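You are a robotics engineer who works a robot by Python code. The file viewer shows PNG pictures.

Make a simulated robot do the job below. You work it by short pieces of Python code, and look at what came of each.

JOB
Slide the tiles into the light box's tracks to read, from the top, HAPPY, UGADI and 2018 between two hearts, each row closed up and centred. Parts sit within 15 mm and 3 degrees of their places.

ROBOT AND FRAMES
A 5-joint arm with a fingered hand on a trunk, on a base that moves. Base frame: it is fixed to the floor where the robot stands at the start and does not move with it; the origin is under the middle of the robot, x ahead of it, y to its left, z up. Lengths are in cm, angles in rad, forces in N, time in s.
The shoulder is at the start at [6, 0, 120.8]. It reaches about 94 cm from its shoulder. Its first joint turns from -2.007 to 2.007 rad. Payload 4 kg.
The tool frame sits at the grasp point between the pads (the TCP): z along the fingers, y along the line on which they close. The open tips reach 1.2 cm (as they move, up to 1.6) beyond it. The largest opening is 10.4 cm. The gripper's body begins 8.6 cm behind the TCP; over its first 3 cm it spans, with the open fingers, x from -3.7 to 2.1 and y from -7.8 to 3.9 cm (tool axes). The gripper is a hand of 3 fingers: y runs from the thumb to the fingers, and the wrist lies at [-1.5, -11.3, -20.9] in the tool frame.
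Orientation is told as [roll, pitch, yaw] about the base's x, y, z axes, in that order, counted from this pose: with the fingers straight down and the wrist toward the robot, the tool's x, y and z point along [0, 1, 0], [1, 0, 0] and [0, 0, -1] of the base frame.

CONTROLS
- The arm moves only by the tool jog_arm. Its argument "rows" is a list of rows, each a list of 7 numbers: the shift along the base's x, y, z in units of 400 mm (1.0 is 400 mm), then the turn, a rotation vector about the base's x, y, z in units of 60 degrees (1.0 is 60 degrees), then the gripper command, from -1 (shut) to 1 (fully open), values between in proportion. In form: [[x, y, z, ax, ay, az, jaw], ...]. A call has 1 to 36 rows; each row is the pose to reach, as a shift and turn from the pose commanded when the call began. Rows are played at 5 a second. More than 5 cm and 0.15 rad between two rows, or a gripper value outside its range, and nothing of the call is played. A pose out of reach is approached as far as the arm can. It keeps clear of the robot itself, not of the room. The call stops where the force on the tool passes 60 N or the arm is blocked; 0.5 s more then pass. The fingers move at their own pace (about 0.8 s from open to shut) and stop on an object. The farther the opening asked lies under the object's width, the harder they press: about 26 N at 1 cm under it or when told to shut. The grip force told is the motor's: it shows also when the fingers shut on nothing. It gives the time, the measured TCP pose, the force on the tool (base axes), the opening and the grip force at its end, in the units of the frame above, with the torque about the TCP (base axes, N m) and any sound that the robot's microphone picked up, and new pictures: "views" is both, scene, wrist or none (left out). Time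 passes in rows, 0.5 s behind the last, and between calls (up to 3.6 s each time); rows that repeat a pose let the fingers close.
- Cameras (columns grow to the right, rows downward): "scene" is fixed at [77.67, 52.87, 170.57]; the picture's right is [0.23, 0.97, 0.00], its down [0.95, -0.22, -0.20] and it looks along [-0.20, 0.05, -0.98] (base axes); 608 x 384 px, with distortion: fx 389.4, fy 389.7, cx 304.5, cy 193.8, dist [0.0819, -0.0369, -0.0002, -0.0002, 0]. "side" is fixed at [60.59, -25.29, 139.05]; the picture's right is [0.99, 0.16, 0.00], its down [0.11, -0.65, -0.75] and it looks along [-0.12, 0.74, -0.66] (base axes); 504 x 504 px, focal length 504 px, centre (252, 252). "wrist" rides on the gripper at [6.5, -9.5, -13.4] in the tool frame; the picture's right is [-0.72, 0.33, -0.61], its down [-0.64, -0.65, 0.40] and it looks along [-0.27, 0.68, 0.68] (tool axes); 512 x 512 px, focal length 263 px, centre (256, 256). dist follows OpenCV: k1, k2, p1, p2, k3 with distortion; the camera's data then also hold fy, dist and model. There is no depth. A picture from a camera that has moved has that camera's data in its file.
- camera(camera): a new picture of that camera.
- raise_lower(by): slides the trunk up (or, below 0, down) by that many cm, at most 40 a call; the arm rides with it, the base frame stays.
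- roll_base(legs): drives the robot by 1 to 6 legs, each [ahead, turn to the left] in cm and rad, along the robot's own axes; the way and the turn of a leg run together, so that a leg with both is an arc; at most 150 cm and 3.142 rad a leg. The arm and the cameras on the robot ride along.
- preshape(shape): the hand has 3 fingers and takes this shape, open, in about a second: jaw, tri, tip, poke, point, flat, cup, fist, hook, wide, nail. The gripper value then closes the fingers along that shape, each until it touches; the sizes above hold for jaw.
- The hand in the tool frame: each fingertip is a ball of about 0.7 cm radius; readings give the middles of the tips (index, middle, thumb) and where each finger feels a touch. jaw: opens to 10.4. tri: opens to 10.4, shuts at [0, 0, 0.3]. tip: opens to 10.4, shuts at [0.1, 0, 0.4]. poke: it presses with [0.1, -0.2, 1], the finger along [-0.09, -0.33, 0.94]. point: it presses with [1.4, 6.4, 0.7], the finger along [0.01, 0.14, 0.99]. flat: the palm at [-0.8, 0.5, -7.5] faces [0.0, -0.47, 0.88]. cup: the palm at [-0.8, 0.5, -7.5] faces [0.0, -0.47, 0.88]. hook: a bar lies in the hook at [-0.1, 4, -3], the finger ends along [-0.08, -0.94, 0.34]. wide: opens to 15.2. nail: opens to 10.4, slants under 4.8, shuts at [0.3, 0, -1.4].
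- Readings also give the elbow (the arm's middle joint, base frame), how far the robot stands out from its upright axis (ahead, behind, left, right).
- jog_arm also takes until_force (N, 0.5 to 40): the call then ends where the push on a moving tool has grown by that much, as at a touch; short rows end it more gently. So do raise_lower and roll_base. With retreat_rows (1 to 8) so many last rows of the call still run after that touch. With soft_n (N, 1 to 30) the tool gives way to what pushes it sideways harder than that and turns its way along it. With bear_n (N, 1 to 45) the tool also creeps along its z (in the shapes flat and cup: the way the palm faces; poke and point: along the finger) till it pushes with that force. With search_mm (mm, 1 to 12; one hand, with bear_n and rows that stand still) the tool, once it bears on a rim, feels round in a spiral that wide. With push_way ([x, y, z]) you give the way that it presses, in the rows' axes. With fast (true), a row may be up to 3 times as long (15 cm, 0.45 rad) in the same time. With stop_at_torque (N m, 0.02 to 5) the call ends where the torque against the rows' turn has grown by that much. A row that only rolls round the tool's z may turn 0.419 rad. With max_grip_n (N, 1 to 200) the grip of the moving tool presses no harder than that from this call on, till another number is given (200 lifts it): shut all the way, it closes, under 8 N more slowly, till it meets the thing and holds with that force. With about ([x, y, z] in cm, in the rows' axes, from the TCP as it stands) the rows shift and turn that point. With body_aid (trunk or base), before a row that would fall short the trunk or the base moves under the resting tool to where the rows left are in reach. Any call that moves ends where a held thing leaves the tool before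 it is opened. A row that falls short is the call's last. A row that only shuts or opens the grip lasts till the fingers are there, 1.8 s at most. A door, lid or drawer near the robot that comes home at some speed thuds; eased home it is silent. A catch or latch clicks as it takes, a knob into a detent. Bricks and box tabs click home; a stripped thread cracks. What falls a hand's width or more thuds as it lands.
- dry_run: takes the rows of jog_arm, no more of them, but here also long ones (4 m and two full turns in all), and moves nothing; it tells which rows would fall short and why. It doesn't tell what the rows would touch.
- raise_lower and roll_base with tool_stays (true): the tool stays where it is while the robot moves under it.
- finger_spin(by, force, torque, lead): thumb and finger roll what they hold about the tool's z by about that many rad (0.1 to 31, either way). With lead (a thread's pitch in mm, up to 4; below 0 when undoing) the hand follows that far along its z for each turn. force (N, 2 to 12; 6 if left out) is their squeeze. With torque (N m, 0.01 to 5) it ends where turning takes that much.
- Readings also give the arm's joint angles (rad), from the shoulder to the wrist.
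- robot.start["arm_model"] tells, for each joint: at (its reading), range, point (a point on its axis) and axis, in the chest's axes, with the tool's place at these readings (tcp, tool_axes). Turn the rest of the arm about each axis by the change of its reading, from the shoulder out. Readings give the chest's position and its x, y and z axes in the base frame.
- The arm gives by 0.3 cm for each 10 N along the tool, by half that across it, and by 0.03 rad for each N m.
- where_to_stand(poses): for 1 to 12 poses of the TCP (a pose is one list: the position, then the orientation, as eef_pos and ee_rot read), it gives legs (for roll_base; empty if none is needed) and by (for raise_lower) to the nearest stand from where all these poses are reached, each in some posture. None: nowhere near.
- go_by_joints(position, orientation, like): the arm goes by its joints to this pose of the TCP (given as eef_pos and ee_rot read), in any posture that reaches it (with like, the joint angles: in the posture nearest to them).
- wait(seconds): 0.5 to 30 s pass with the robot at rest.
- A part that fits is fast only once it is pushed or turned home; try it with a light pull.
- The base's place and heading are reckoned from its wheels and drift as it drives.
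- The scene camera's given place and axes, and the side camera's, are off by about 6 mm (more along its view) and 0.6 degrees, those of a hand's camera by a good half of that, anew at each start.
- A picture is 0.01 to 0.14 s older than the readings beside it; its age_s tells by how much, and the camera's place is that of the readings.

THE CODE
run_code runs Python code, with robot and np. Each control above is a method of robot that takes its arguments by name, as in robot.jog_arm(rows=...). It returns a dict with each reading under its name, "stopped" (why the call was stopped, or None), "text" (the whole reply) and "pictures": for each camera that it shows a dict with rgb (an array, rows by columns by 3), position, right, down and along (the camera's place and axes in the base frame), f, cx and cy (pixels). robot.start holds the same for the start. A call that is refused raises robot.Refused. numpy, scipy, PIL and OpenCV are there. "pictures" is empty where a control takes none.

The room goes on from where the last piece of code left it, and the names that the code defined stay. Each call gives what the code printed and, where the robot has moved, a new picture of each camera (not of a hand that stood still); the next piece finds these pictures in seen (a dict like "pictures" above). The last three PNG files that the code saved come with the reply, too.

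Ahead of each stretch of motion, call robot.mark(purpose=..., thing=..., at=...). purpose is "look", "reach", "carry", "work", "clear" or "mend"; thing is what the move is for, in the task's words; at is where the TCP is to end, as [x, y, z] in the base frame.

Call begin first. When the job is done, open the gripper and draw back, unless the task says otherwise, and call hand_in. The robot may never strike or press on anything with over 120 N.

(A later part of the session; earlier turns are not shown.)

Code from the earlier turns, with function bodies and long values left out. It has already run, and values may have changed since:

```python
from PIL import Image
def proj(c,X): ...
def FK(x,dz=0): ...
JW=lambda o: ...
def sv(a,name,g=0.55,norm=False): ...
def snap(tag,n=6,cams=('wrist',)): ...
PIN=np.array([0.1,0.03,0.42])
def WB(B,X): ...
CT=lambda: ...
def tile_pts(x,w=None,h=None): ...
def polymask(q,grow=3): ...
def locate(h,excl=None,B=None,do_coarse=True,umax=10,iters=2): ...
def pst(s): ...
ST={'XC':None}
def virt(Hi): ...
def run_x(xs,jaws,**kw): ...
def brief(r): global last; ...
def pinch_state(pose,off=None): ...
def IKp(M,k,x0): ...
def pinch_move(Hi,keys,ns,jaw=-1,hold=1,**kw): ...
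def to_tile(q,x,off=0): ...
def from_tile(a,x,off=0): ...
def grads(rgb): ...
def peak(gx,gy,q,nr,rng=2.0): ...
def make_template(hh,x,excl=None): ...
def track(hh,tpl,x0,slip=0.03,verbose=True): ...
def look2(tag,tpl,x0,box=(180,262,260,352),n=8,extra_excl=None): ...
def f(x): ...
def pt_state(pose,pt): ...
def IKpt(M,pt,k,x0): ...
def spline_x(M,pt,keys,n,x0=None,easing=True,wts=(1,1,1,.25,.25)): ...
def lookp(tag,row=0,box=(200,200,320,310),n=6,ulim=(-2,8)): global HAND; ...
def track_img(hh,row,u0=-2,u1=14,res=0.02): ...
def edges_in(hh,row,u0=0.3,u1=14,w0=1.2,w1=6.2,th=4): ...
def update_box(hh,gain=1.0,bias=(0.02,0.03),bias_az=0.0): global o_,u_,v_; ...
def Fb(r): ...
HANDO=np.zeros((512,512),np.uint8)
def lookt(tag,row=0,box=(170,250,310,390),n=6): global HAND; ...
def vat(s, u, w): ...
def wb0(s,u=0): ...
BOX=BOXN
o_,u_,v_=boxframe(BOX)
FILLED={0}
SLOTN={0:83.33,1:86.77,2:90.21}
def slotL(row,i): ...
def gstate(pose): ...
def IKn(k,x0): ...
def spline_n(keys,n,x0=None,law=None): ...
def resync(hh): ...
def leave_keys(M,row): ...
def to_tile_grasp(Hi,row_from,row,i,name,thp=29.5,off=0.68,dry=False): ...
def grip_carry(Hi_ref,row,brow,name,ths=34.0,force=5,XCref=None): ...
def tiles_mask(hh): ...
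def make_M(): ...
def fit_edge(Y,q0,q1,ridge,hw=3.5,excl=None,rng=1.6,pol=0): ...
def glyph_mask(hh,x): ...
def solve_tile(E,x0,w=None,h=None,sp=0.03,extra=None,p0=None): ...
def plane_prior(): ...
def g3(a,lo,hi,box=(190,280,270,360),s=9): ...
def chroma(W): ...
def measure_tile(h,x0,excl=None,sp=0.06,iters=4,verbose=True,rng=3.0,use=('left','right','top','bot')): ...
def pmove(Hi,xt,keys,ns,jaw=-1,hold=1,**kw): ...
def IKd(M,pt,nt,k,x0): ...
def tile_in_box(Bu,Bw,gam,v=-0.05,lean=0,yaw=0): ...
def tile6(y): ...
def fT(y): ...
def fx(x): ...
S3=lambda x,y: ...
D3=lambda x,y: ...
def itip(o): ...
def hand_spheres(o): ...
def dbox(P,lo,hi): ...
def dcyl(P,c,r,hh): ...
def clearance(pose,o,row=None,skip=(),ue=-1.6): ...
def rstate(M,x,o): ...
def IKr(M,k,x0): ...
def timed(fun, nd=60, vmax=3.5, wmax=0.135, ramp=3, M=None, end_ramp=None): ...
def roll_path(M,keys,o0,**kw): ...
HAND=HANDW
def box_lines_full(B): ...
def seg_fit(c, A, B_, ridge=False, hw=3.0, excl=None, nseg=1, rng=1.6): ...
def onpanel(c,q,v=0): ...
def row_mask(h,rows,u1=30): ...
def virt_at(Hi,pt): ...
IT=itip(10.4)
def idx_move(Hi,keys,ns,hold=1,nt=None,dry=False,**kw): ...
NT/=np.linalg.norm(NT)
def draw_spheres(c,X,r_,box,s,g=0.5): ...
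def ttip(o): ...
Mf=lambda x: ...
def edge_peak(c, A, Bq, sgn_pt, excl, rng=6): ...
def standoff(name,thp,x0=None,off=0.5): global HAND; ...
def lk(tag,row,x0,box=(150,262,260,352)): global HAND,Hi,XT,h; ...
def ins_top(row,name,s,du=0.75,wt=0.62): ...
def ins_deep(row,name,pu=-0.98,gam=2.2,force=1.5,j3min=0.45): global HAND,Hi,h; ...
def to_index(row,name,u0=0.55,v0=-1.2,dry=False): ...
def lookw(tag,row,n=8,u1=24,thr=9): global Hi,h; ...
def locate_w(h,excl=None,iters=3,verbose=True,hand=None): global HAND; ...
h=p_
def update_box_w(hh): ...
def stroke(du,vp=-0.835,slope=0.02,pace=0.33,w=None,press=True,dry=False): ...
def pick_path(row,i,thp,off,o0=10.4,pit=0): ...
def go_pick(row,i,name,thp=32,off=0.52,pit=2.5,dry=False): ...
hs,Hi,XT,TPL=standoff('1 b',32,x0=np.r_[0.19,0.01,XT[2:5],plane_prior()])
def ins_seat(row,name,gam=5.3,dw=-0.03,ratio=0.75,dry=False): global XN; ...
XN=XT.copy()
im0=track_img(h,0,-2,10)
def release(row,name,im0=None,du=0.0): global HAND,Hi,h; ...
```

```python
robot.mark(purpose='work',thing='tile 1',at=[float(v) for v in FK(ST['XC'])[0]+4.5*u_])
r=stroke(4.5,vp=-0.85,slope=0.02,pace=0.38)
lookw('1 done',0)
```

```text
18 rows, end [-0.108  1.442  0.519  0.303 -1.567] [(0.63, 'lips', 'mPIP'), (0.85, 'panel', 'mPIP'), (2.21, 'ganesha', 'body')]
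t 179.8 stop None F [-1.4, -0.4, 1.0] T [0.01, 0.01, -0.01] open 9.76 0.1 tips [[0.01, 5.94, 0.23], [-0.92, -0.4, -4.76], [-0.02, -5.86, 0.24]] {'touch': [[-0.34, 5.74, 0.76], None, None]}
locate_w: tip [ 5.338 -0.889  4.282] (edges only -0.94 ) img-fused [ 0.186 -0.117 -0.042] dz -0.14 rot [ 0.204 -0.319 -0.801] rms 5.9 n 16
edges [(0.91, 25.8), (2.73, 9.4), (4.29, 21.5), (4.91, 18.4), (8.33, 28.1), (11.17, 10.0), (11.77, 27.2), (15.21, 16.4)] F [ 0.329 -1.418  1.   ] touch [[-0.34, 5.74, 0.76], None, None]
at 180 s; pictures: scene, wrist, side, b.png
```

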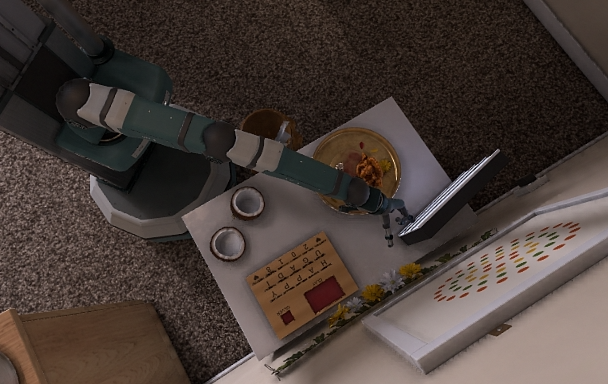

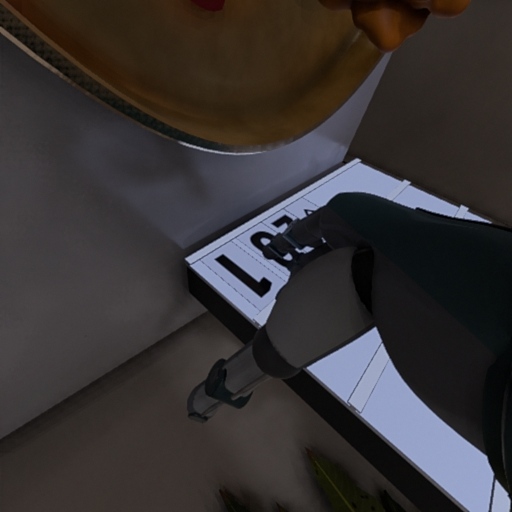

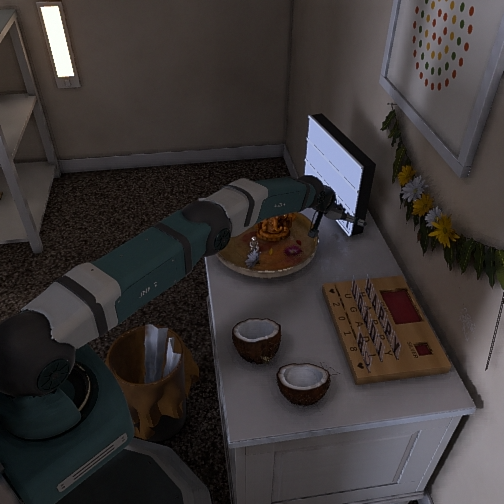

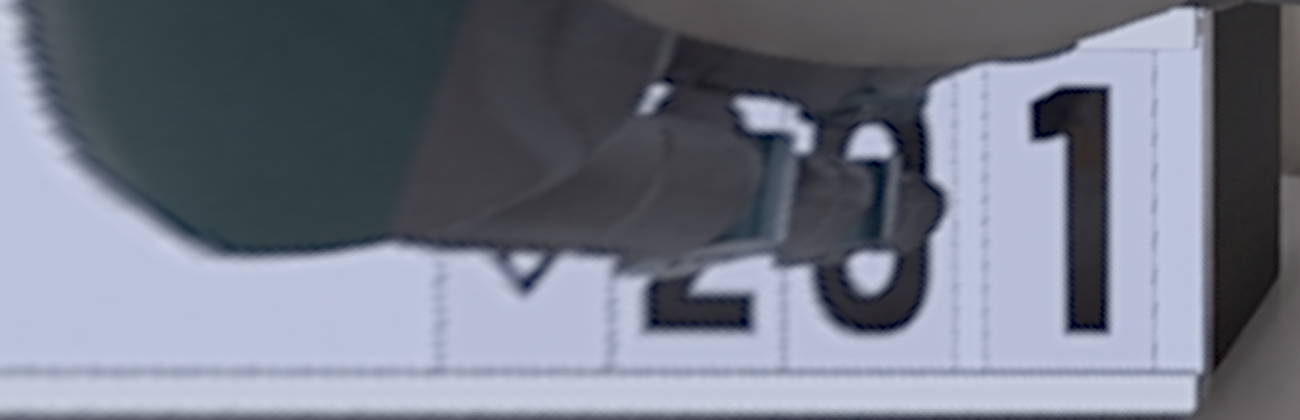

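```python
def stroke(du,vp=-0.85,ramp=0.07,n=None,w=None,back_to=None,dry=False,nt=None):
    M=virt_at(Hi,IT); x=ST['XC']; p,R=M(x); k0=WB(BOX,p+R@IT); n0=R.T@v_; K=[]; w=k0[2] if w is None else w; NS_=[]
    cosf=lambda n:(1-np.cos(np.arange(1,n+1)/n*np.pi))/2
    if back_to is not None:
        K+=[(k0[0],k0[1]-0.22,k0[2])]; m=max(4,int(np.ceil(2.5+abs(k0[0]-back_to)*0.9))); f=cosf(m)
        K+=[(k0[0]+(back_to-k0[0])*a,-1.35 if j<m-1 else -1.25,k0[2]+(w-k0[2])*a) for j,a in enumerate(f)]; k0=np.array(K[-1]); NS_=[0]+list(f)
    m=2 if vp-k0[1]<0.25 else 3 if vp-k0[1]<0.5 else 4; f=np.sin(np.arange(1,m+1)/m*np.pi/2)
    K+=[(k0[0]+0.03*a,k0[1]+(vp-k0[1])*a,k0[2]+(w-k0[2])*a) for a in f]; u0=k0[0]+0.03
    n=n or max(4,int(round(3+abs(du)*1.4))); t=np.arange(1,n+1)/n
    K+=[(u0+du*a,vp+ramp*b,w) for a,b in zip(cosf(n),t**1.5)]; xs=[]; NS_+=[1]*(len(K)-len(NS_)); n1=n0 if nt is None else np.array(nt)/np.linalg.norm(nt)
    for k,a in zip(K,NS_): nn1=n0+(n1-n0)*a; x,e=IKd(M,IT,nn1/np.linalg.norm(nn1),np.array(k),x); assert e<0.01,(k,e); xs.append(x)
    print(len(xs),'rows, end',x,clearance(M(x),10.4,skip=[('panel','itip')])[:3])
    if not dry: return run_x(xs,1.0)
Hi=update_box_w(h)
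r=stroke(2.2,back_to=2.2,vp=-0.86,ramp=0.06)
lookw('1 done b',0)
```

```text
box now: shift [1.128 1.514] az 29.25
16 rows, end [-0.098  1.415  0.569  0.287 -1.581] [(0.7, 'lips', 'mPIP'), (0.93, 'panel', 'mPIP'), (2.51, 'ganesha', 'body')]
t 186.0 stop None F [-0.3, -0.1, 0.3] T [0.0, 0.01, 0.02] open 9.58 0.1 tips [[-0.05, 5.51, 0.29], [-0.92, -0.4, -4.76], [-0.02, -5.86, 0.24]] {}
locate_w: tip [ 4.371 -0.977  4.288] (edges only -0.98 ) img-fused [ 0.126 -0.169 -0.004] dz -0.07 rot [ 0.12  -0.259 -1.348] rms 5.5 n 16
edges [(1.03, 18.5), (4.49, 32.2), (7.93, 17.8), (8.35, 17.3), (11.17, 9.1), (11.77, 28.9), (15.21, 15.6)] F [ 0.059 -0.311  0.3  ] touch None
at 187 s; pictures: scene, wrist, side, b.png
```

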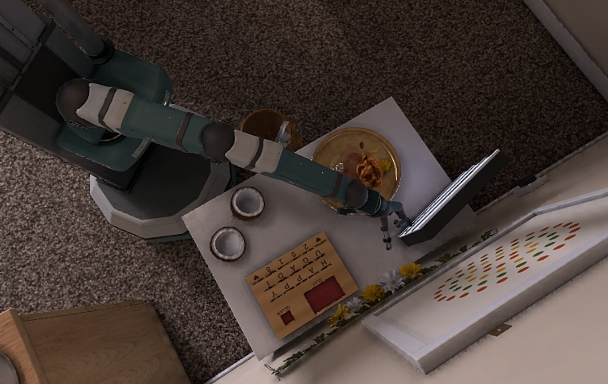

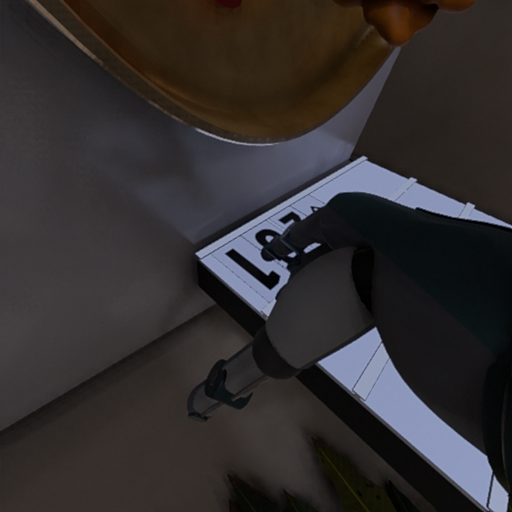

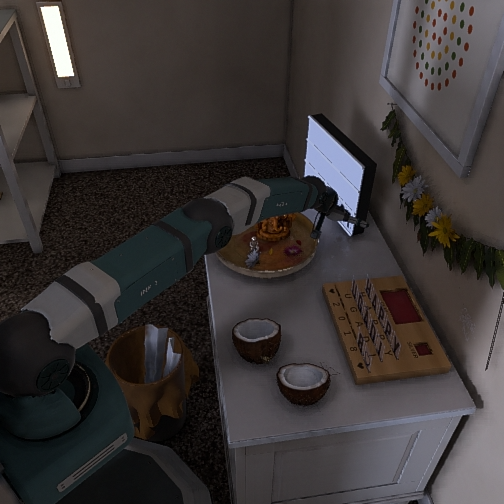

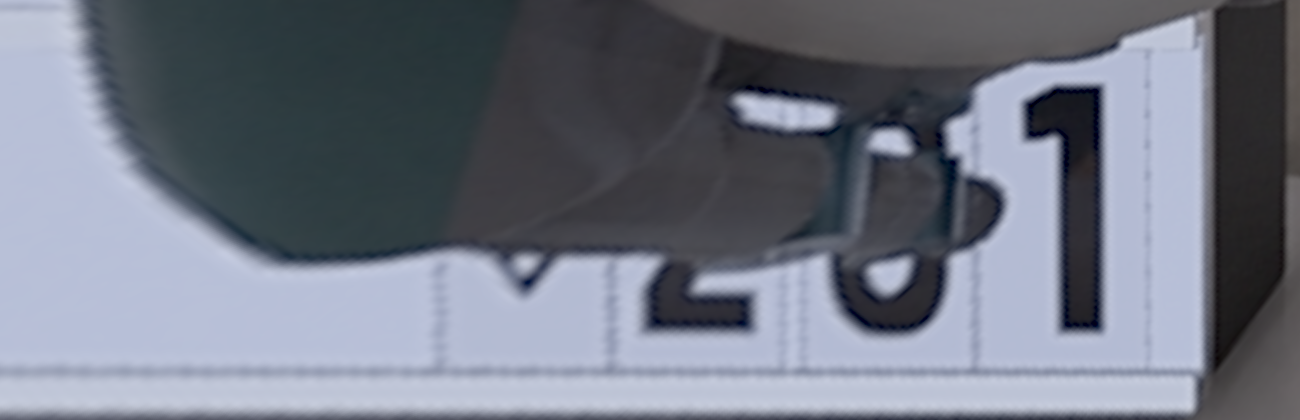

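```python
import inspect
for cam in ['scene','side','wrist']:
    r=robot.camera(camera=cam); c=r['pictures'][cam]
    Image.fromarray(c['rgb']).resize((c['rgb'].shape[1]*2,c['rgb'].shape[0]*2),Image.BICUBIC).save(cam+'_now.png')
print(last['text'])
```

```text
time: 186.0
eef_pos: [70.72, 83.68, 57.46]
ee_rot: [-0.988, 0.412, 2.102]
force: [-0.3, -0.1, 0.3]
torque: [0.0, 0.01, 0.02]
opening: 9.58
finger_force: 0.1
shape: tip
fingertips: [[-0.05, 5.51, 0.29], [-0.92, -0.4, -4.76], [-0.02, -5.86, 0.24]]
joint angles: [-0.096, 1.421, 0.0, 0.56, 0.0, 0.29, -1.592]
elbow: [42.06, 41.47, 84.57]
joints allow a turn about the tool's z of: [0.175, 0.0]
trunk travel left (down, up): [-34.1, 64.9]
robot x, y, heading: [21.04, 7.34, 0.948]
stands out: [94.5, 28.6, 32.6, 32.6]
chest position: [21.35, 7.02, 83.18]
chest axes: [[0.5847, 0.8112, -0.0002], [-0.8112, 0.5847, -0.0002], [0.0, 0.0002, 1.0]]
at 190 s; pictures: scene_now.png, side_now.png, wrist_now.png
```

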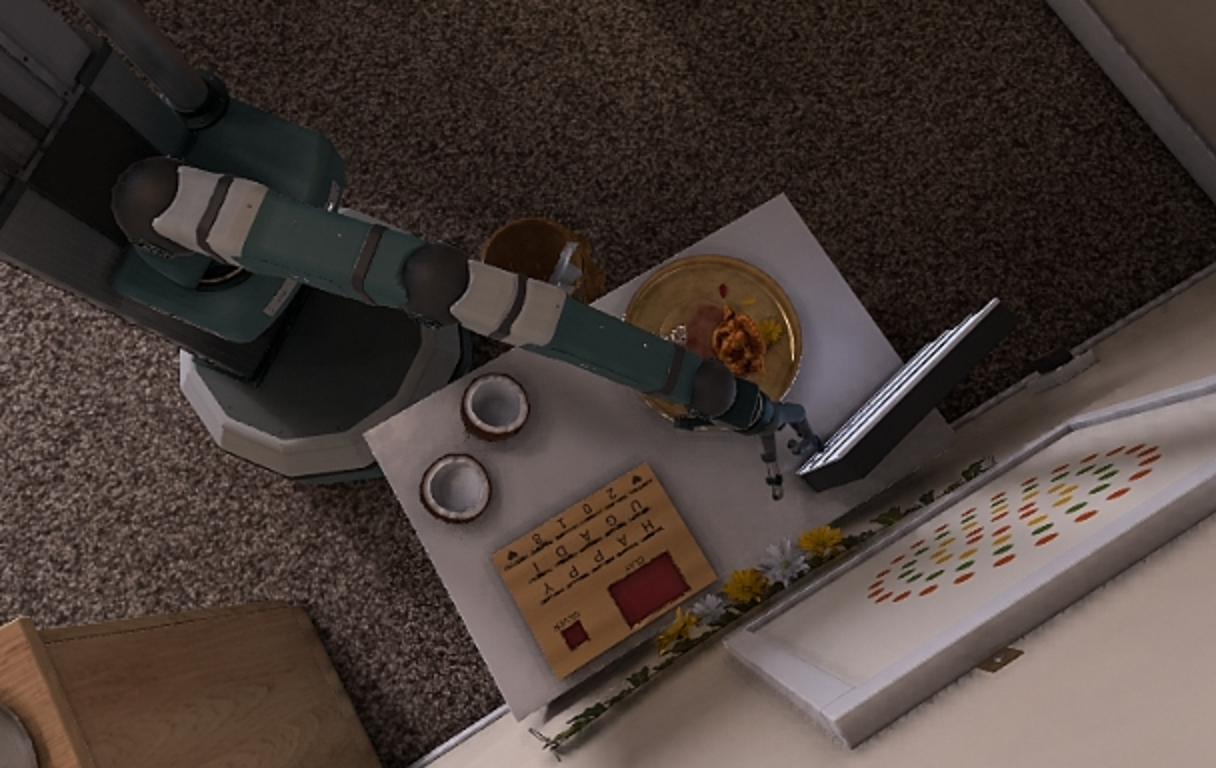

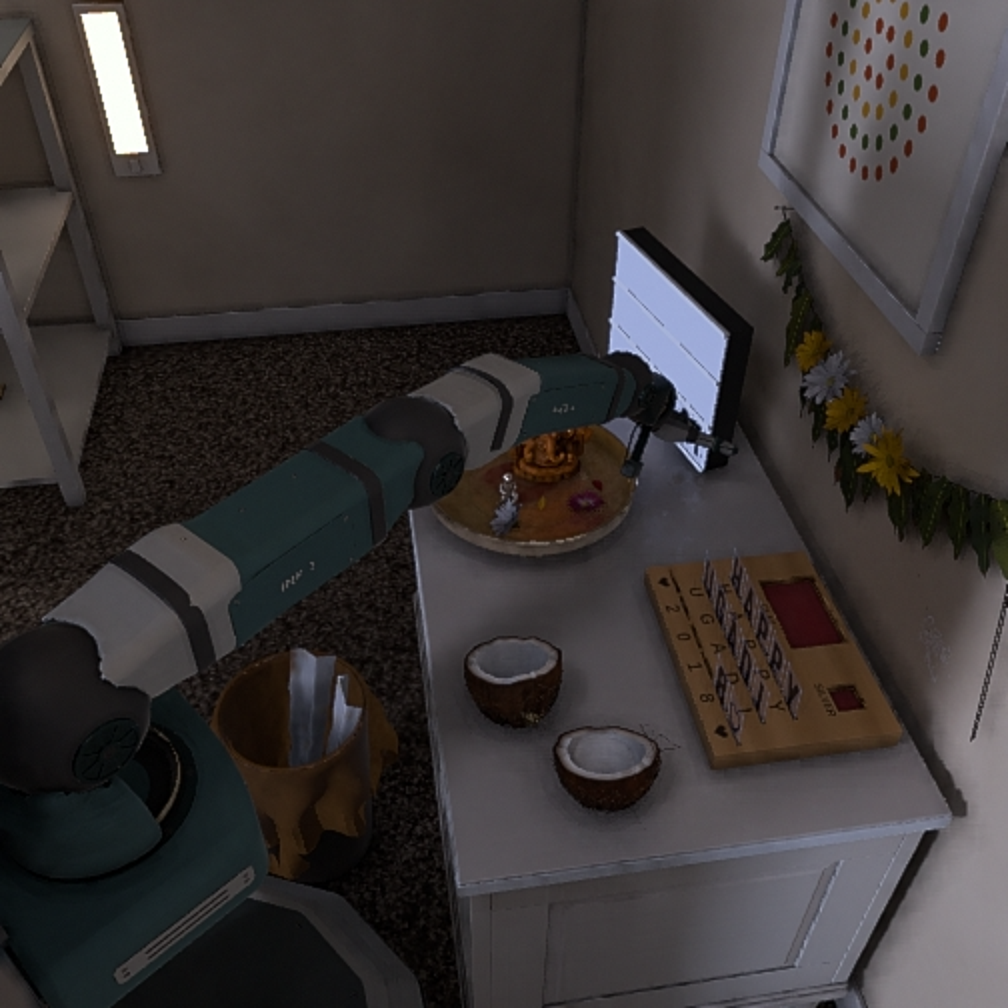

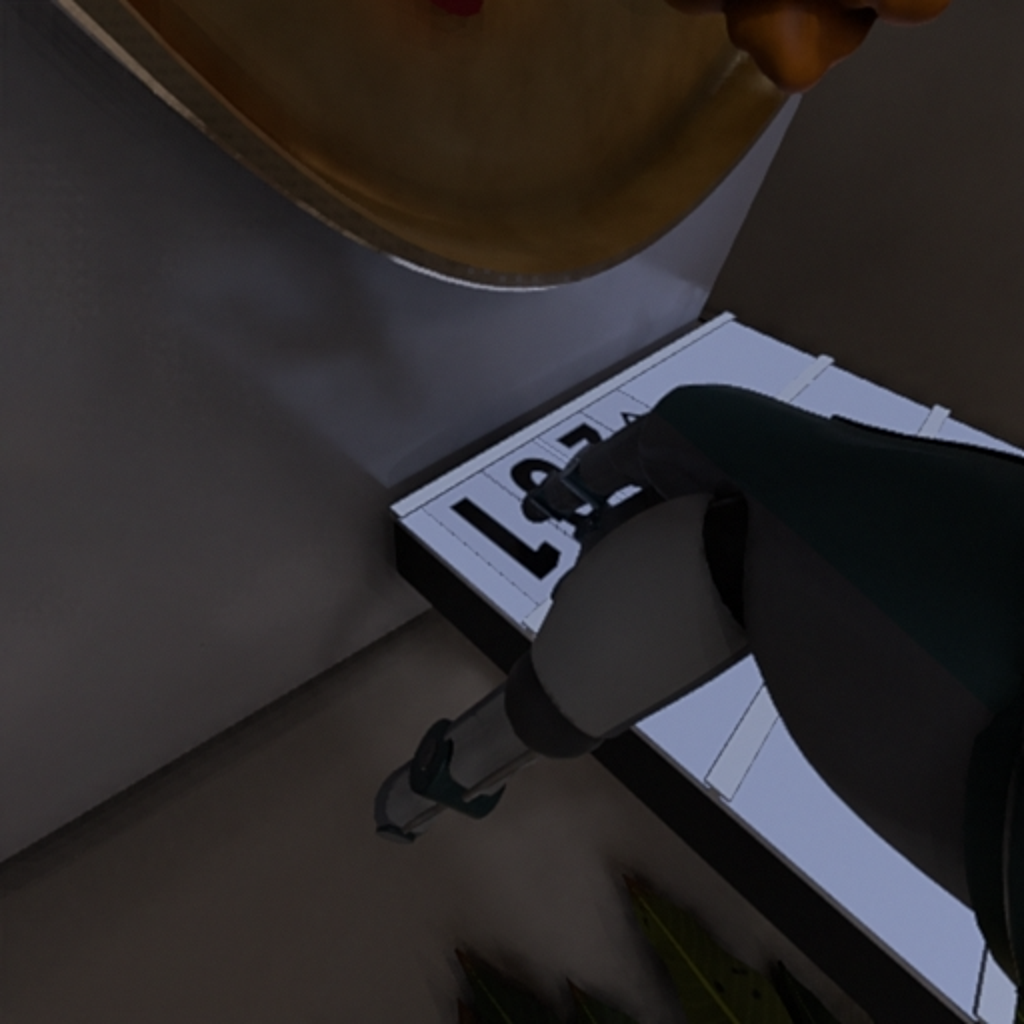

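```python
h,Hi=lookw('ctx start',0); Hi=update_box_w(h); print(WB(BOX,Hi[0]+Hi[1]@IT))
xs=idx_move(Hi,[(4.37,-1.5,4.3),(4.1,-2.0,4.3),(2.6,-2.0,4.35),(1.6,-1.7,4.4),(1.4,-1.3,4.4)],[1,1,2,2,2],nt=NT,dry=True)
```

```text
locate_w: tip [ 4.372 -0.969  4.295] (edges only -0.97 ) img-fused [ 0.127 -0.161  0.003] dz -0.07 rot [ 0.122 -0.262 -1.34 ] rms 5.6 n 16
edges [(1.05, 18.3), (2.85, 9.7), (4.49, 29.5), (7.93, 18.1), (8.35, 18.7), (11.77, 26.3), (15.19, 15.5)] F [ 0.059 -0.311  0.3  ] touch None
box now: shift [1.108 1.769] az 30.04
[ 4.372 -0.969  4.295]
end [-0.072  1.334  0.7    0.282 -1.655] [(1.15, 'lips', 'mPIP'), (1.35, 'panel', 'mPIP'), (3.65, 'table', 'itip')]
at 193 s; pictures: b.png
```

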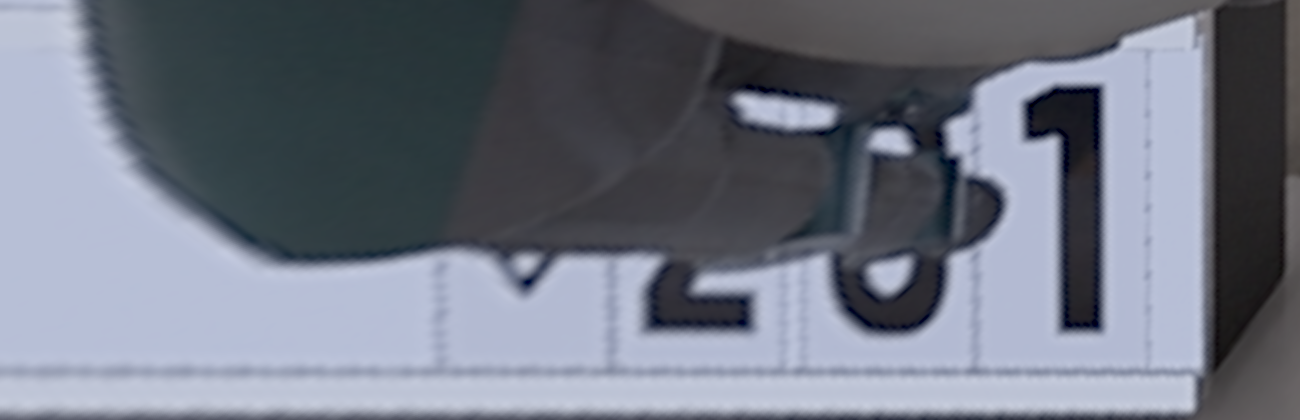

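```python
robot.mark(purpose='reach',thing='tile 1',at=[float(v) for v in FK(xs[-1])[0]])
idx_move(Hi,[(4.37,-1.55,4.3),(4.2,-2.05,4.3),(2.6,-2.15,4.35),(1.55,-1.75,4.4),(1.4,-1.25,4.4)],[1,1,2,2,2],nt=NT)
h,Hi=lookw('1 pre2',0)
```

```text
end [-0.071  1.337  0.694  0.285 -1.655] [(1.1, 'lips', 'mPIP'), (1.3, 'panel', 'mPIP'), (3.65, 'table', 'itip')]
t 194.6 stop None F [-0.1, 0.2, 0.0] T [0.0, -0.01, 0.02] open 9.58 0.2 tips [[-0.05, 5.51, 0.29], [-0.92, -0.4, -4.76], [-0.02, -5.86, 0.24]] {}
locate_w: tip [ 1.483 -1.343  4.499] (edges only -1.4 ) img-fused [ 0.077 -0.114 -0.104] dz -0.14 rot [ 0.042 -0.2   -0.531] rms 5.2 n 15
edges [(1.03, 17.7), (4.49, 28.4), (7.93, 16.5), (8.37, 16.1), (11.77, 20.8), (15.21, 12.2)] F [0.223 0.014 0.   ] touch None
at 195 s; pictures: scene, wrist, side, b.png
```

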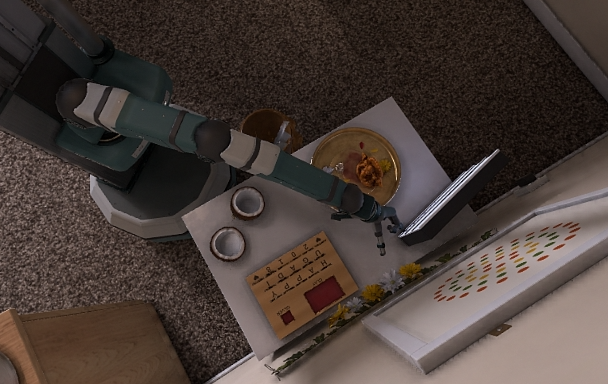

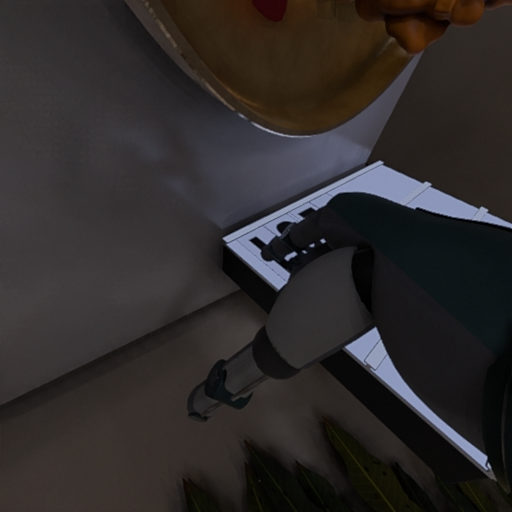

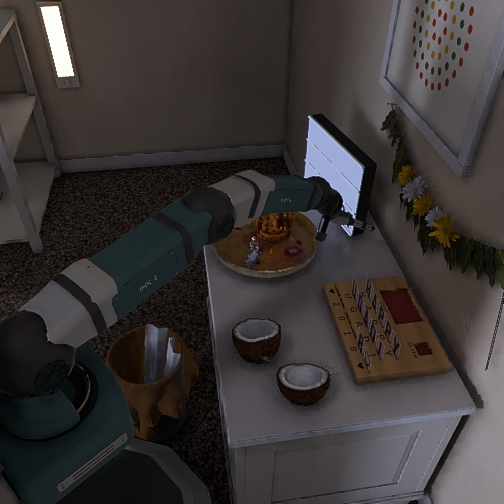

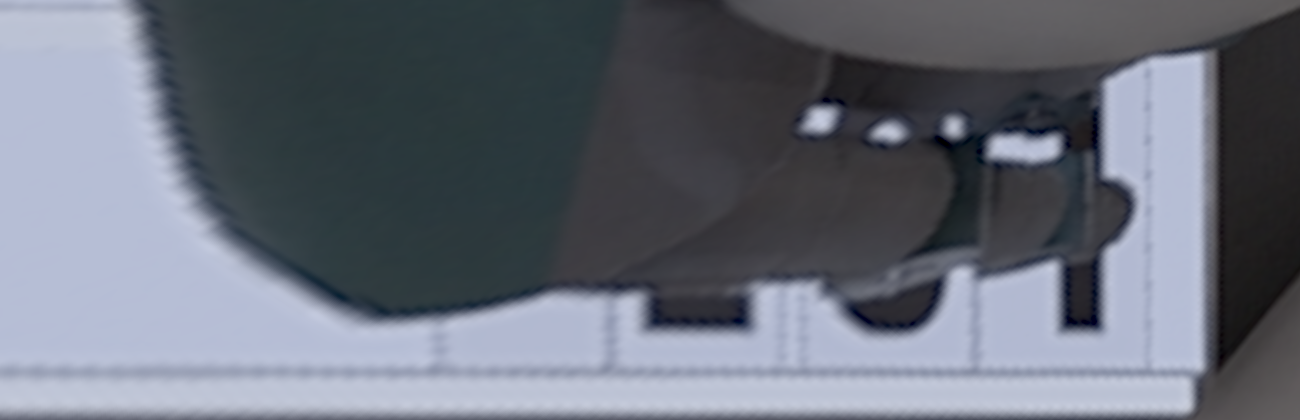

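```python
robot.mark(purpose='work',thing='tile 1',at=[float(v) for v in FK(ST['XC'])[0]+2.6*u_])
stroke(2.6,vp=-0.84,ramp=0.05,n=6)
h,Hi=lookw('1 pushed3',0)
```

```text
10 rows, end [-0.094  1.463  0.45   0.389 -1.621] [(0.66, 'lips', 'mPIP'), (0.85, 'panel', 'mPIP'), (2.94, 'ganesha', 'body')]
t 198.1 stop None F [-0.3, -0.6, -0.2] T [-0.02, 0.04, 0.01] open 10.38 0.1 tips [[-0.09, 6.04, 0.12], [-0.92, -0.4, -4.76], [-0.02, -5.86, 0.24]] {}
locate_w: tip [ 4.187 -0.875  4.404] (edges only -0.91 ) img-fused [ 0.092 -0.147 -0.054] dz -0.12 rot [ 0.134 -0.231 -0.943] rms 5.7 n 16
edges [(3.33, 17.1), (6.79, 25.6), (10.21, 28.0), (13.65, 21.1), (17.09, 13.9)] F [-0.369 -0.56  -0.2  ] touch None
at 198 s; pictures: scene, wrist, side, b.png
```

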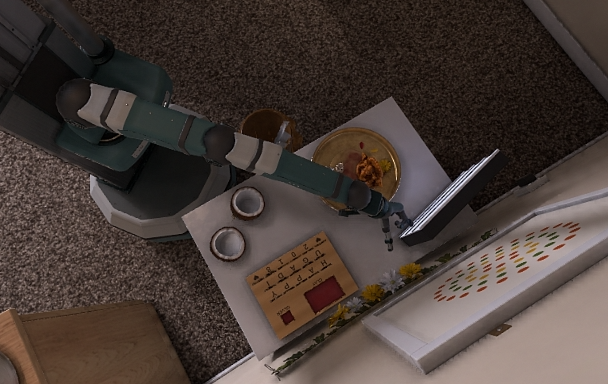

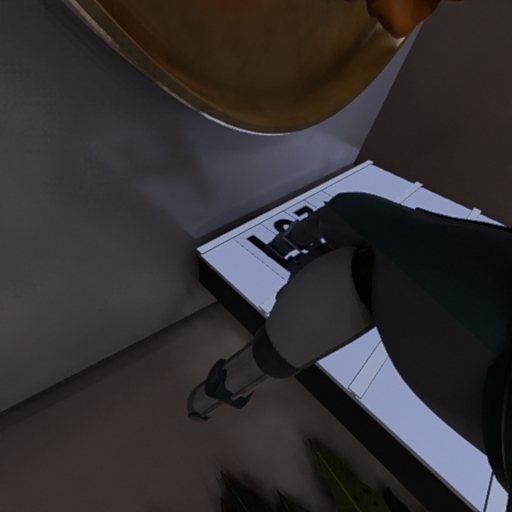

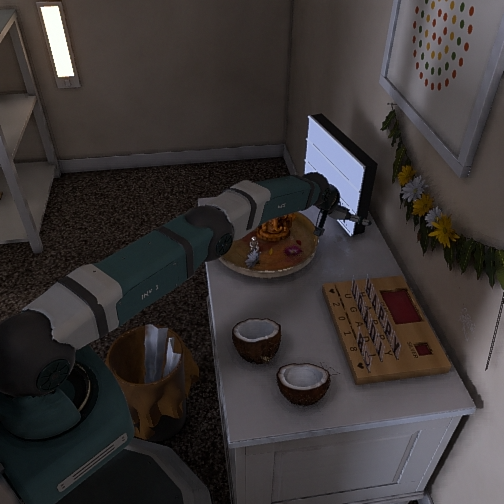

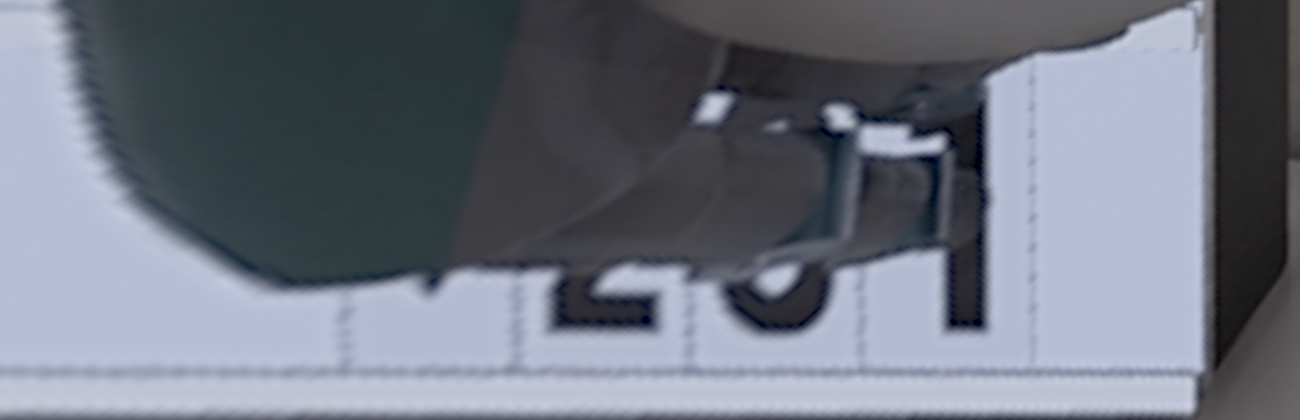

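```python
Hi=update_box_w(h)
def pick_path(row,i,thp,off,o0=10.4,pit=0):
    dlt=ST['d']; N=SLOTN[row]; L=slotL(row,i)-1.70+off; g=np.array([N,L,57.35,thp,pit])-dlt[:5]; x=np.array([0.3,1.3,0.9,0.1,0.8]); out=[]
    for k in (g+[0.3*(92-N)*0.25,3.5,4.8,-3,0],g+[0,0.15,2.9,0,0],g+[0,0.04,1.4,0,0],g): x=IKn(k,x); out.append(rstate(FK,x,1.6))
    k0=rstate(FK,ST['XC'],o0); kh=out[0]; w0=k0[2]
    mid=np.array([k0[0]*0.55+kh[0]*0.45,-4.5+(kh[1]+11)*0.3,max(w0+0.0,13.0)*0.55+0.45*kh[2]+0.6,k0[3]*.5+kh[3]*.5,k0[4]*.42+kh[4]*.58,2.5])
    keys=[k0+[0.05,-0.55,0.05,0,0.3,0],k0+[-0.25,-1.4,0.4,0,3.0,0],np.array([k0[0]-3.5,-3.3,w0+2.8 if w0<8 else w0+0.3,k0[3],k0[4]+24,8.0]),mid]+out
    xs,os_=roll_path(FK,keys,o0,vmax=3.0,ramp=3,end_ramp=7); return xs,os_
xs,os_=go_pick(0,4,'tile 8',thp=32,off=0.55,pit=2.5,dry=True)
for x,o_r in zip(xs,os_): print(np.round(rstate(FK,x,o_r),1),x,clearance(FK(x),o_r)[:2])
```

```text
box now: shift [1.118 1.976] az 30.44
27 rows; least clearance [(1.53, 'panel', 'itip'), (1.95, 'panel', 'itip'), (2.03, 'lips', 'itip')] first [ 0.05  -0.486  0.041]
[  4.1  -1.4   4.6  42.  -92.7  10.4] [-0.097  1.421  0.533  0.349 -1.617] [(0.54, 'panel', 'itip'), (1.22, 'lips', 'mPIP')]
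[  3.7  -2.4   5.   42.  -89.2  10.4] [-0.098  1.333  0.697  0.273 -1.557] [(1.53, 'panel', 'itip'), (2.19, 'ganesha', 'body')]
[  2.8  -2.8   5.8  42.  -82.8   9.8] [-0.09   1.274  0.797  0.232 -1.445] [(1.95, 'panel', 'itip'), (2.07, 'lips', 'itip')]
[  1.6  -3.1   6.7  42.  -75.    8.8] [-0.083  1.233  0.861  0.209 -1.308] [(2.03, 'lips', 'itip'), (2.22, 'panel', 'itip')]
[  0.2  -3.4   7.5  42.  -67.3   7.8] [-0.072  1.19   0.926  0.187 -1.175] [(2.3, 'lips', 'itip'), (2.53, 'panel', 'itip')]
[ -1.3  -3.7   8.4  42.  -59.8   7. ] [-0.06   1.145  0.993  0.165 -1.043] [(2.9, 'lips', 'itip'), (3.09, 'panel', 'itip')]
[ -3.   -4.1   9.4  42.  -52.3   6.1] [-0.045  1.101  1.053  0.149 -0.913] [(4.18, 'panel', 'itip'), (4.21, 'lips', 'itip')]
[ -4.8  -4.4  10.3  41.9 -44.9   5.1] [-0.028  1.059  1.108  0.136 -0.784] [(5.37, 'lips', 'mPIP'), (5.49, 'panel', 'mPIP')]
[ -6.7  -4.8  11.3  41.9 -37.7   4.3] [-0.008  1.018  1.16   0.124 -0.657] [(6.67, 'lips', 'iPIP'), (6.85, 'panel', 'iPIP')]
[ -8.7  -5.2  12.   41.9 -30.5   3.5] [ 0.015  0.978  1.213  0.111 -0.532] [(6.72, 'btiles', 'ttip'), (7.63, 'leaves', 'mPIP')]
[-10.8  -5.6  12.6  41.9 -23.5   2.9] [ 0.04   0.94   1.27   0.093 -0.409] [(5.94, 'btiles', 'ttip'), (7.27, 'leaves', 'mPIP')]
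[-12.9  -6.2  12.9  41.9 -16.5   2.5] [ 0.066  0.903  1.333  0.066 -0.288] [(4.98, 'btiles', 'ttip'), (7.07, 'leaves', 'mPIP')]
[-15.1  -6.9  12.9  41.9  -9.6   2.4] [ 0.094  0.868  1.406  0.029 -0.168] [(4.0, 'btiles', 'ttip'), (7.1, 'leaves', 'mPIP')]
[-17.2  -7.7  12.9  41.9  -2.7   2.2] [ 0.123  0.831  1.482 -0.01  -0.047] [(3.57, 'btiles', 'ttip'), (7.36, 'leaves', 'mPIP')]
[-19.4  -8.7  12.8  41.9   4.1   2.1] [ 0.152  0.794  1.56  -0.052  0.072] [(3.54, 'btiles', 'ttip'), (7.82, 'leaves', 'mPIP')]
[-21.6  -9.9  12.7  41.9  10.9   1.9] [ 0.182  0.758  1.641 -0.096  0.191] [(3.51, 'btiles', 'ttip'), (8.46, 'leaves', 'mPIP')]
[-23.9 -11.1  12.6  41.9  17.7   1.8] [ 0.215  0.723  1.722 -0.142  0.308] [(3.45, 'btiles', 'ttip'), (8.55, 'board', 'ttip')]
[-26.3 -12.5  12.4  41.9  24.2   1.7] [ 0.25   0.689  1.803 -0.19   0.423] [(3.37, 'btiles', 'ttip'), (8.47, 'board', 'ttip')]
[-28.9 -14.   12.2  41.9  30.6   1.7] [ 0.289  0.658  1.885 -0.241  0.534] [(3.23, 'btiles', 'ttip'), (8.33, 'board', 'ttip')]
[-31.6 -15.4  11.9  41.9  36.2   1.6] [ 0.331  0.632  1.96  -0.29   0.632] [(3.03, 'btiles', 'ttip'), (8.13, 'board', 'ttip')]
[-34.1 -16.7  11.5  41.9  40.4   1.6] [ 0.371  0.615  2.02  -0.333  0.705] [(2.79, 'btiles', 'ttip'), (7.86, 'board', 'ttip')]
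[-36.2 -17.7  11.   41.3  42.9   1.6] [ 0.406  0.613  2.066 -0.388  0.749] [(2.3, 'btiles', 'itip'), (7.32, 'board', 'ttip')]
[-37.7 -18.3   9.9  40.3  44.3   1.6] [ 0.431  0.633  2.097 -0.455  0.773] [(1.26, 'btiles', 'itip'), (6.26, 'board', 'ttip')]
[-37.9 -18.4   8.5  40.3  44.4   1.6] [ 0.436  0.67   2.093 -0.49   0.775] [(-0.14, 'btiles', 'itip'), (4.86, 'board', 'ttip')]
[-37.9 -18.4   7.5  40.3  44.4   1.6] [ 0.437  0.698  2.086 -0.511  0.775] [(-0.75, 'btiles', 'itip'), (3.82, 'board', 'ttip')]
[-38.  -18.4   6.9  40.3  44.4   1.6] [ 0.437  0.715  2.082 -0.524  0.775] [(-0.75, 'btiles', 'itip'), (3.2, 'board', 'ttip')]
[-38.  -18.4   6.7  40.3  44.4   1.6] [ 0.437  0.721  2.08  -0.528  0.775] [(-0.79, 'btiles', 'mPIP'), (2.99, 'board', 'ttip')]
at 198 s; pictures: none, as the robot has not moved
```

```python
hp=go_pick(0,4,'tile 8',thp=32,off=0.55,pit=2.5)
```

```text
27 rows; least clearance [(1.53, 'panel', 'itip'), (1.95, 'panel', 'itip'), (2.03, 'lips', 'itip')] first [ 0.05  -0.486  0.041]
t 204.0 stop None F [-1.0, 0.1, -0.9] T [0.02, 0.0, 0.01] open 1.72 0.1 tips [[0.06, 1.52, 0.43], [-0.84, -0.43, -4.65], [-0.01, -1.66, 0.36]] {}
  measured-planned [ 0.07  -0.113 -0.02  -0.397 -0.258  0.216]
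  pinch [ 83.357  18.413  57.375  31.926   2.407 -22.622]
at 204 s; pictures: scene, wrist, side, a.png
```

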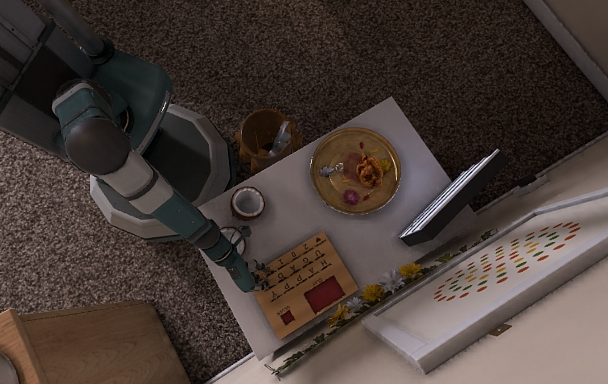

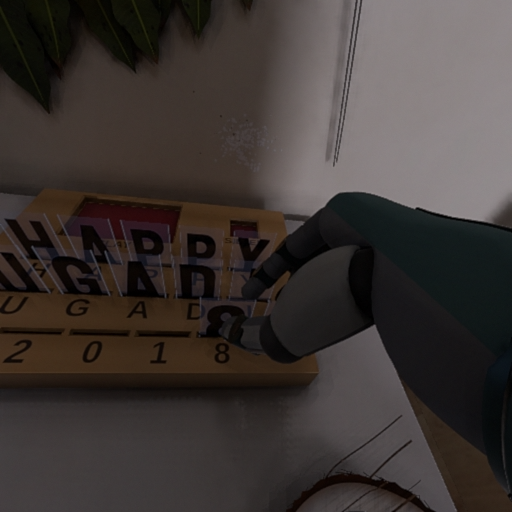

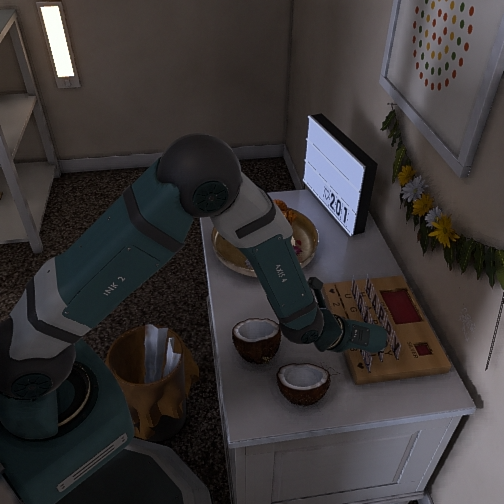

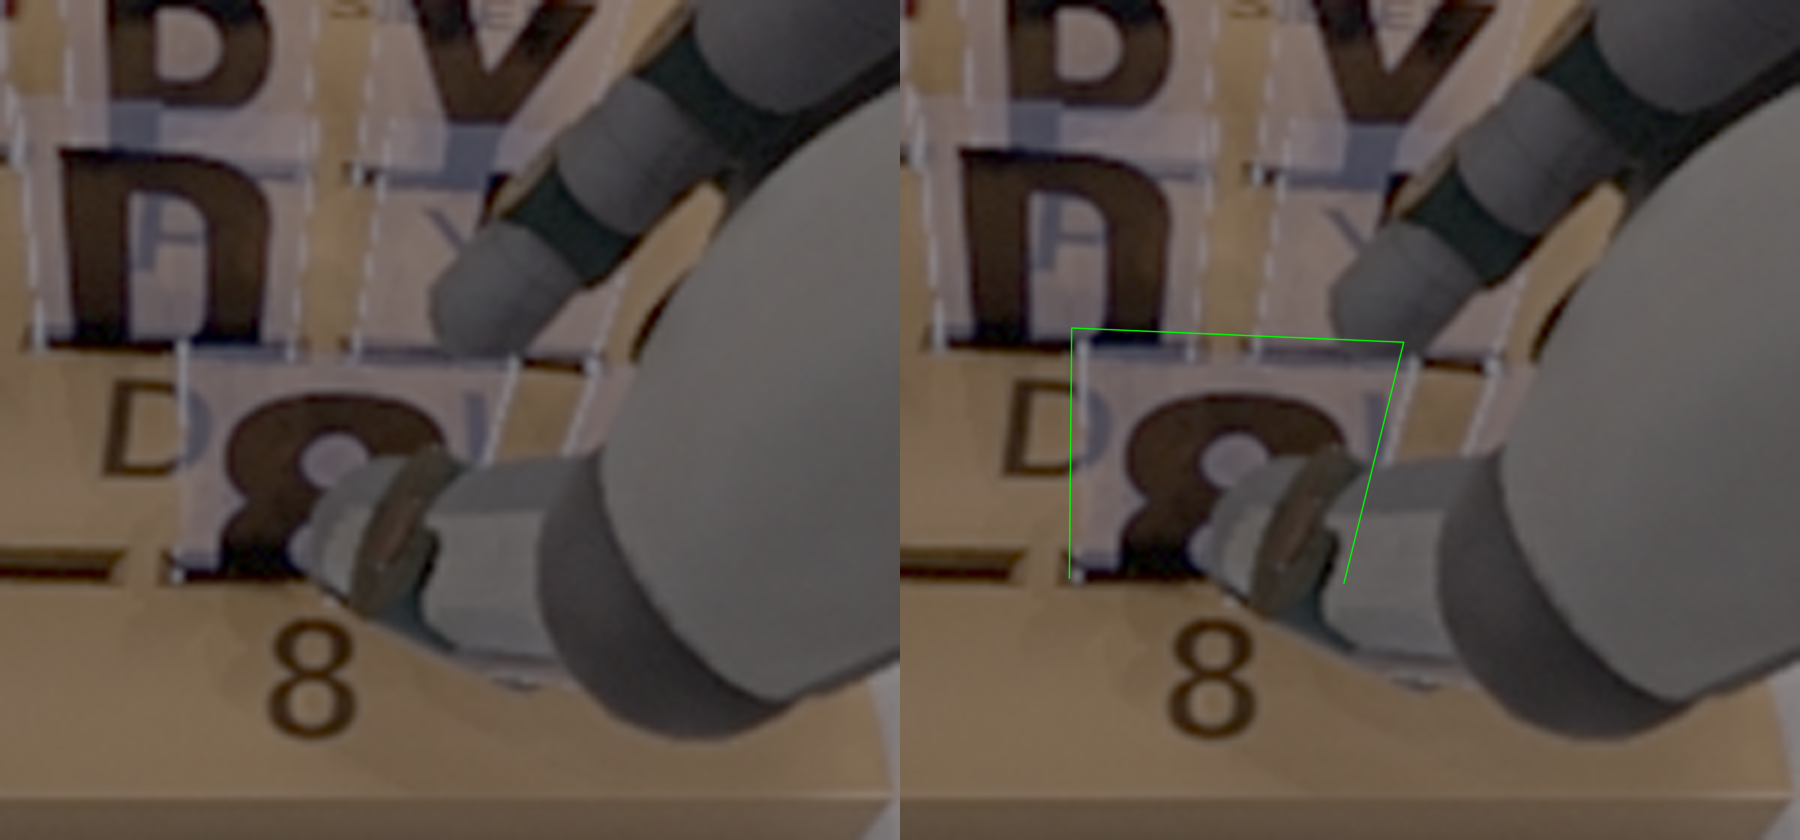

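```python
ST['M']=make_M()
if grip_carry(None,0,0,'tile 8',ths=36.5): hs,Hi,XT,TPL=standoff('8',32,off=0.58)
```

```text
t 205.9 stop None F [0.0, -0.4, -1.1] T [-0.01, 0.0, -0.01] open 0.0 5.4 tips [[0.11, 0.66, 0.44], [-0.88, -0.33, -5.3], [0.01, -0.65, 0.27]] {'mean force': [-0.02, 0.01, -0.05], 'touch': [[-0.03, 0.1, 0.36], None, [0.17, -0.11, 0.44]]}
t 210.6 stop None F [0.1, 0.1, -0.1] T [-0.03, 0.0, -0.06] open 0.0 4.5 tips [[0.11, 0.66, 0.44], [-0.76, -0.26, -5.69], [0.07, -0.62, 0.28]] {'touch': [[0.1, 0.13, 0.23], None, [0.1, 0.03, 0.4]]}
locate: rms 5.6 pinch in box [-4.77  -1.084  6.729] img-fused [-0.029 -0.118  0.019] rot [ 0.136 -0.126 -0.279]
  measured-planned [ 0.114  0.05  -0.068 -0.264 -0.142  0.095]
box now: shift [1.227 2.043] az 30.71
tile: ypr [ 9.514 -4.71  -8.99 ] grip [0.58  1.245 0.124] prior 0.135 chi2 1.2 sd [0.357 0.173] 0.031 edge sd {'left': 0.06, 'right': 0.1, 'top': 0.24, 'bot': 0.09}
pinch [ -4.804  -0.965   6.732  36.695   1.726 -15.93 ]
  T [-2.068 -0.682  8.201]  B [-1.519 -0.693  1.584]  BR [-4.91 -1.03  1.3 ]  TR [-5.46 -1.02  7.92]  P [-4.782 -0.961  6.727]  gamma 4.71  yaw -5.59  pitch -0.55
at 211 s; pictures: scene, wrist, side, a.png
```

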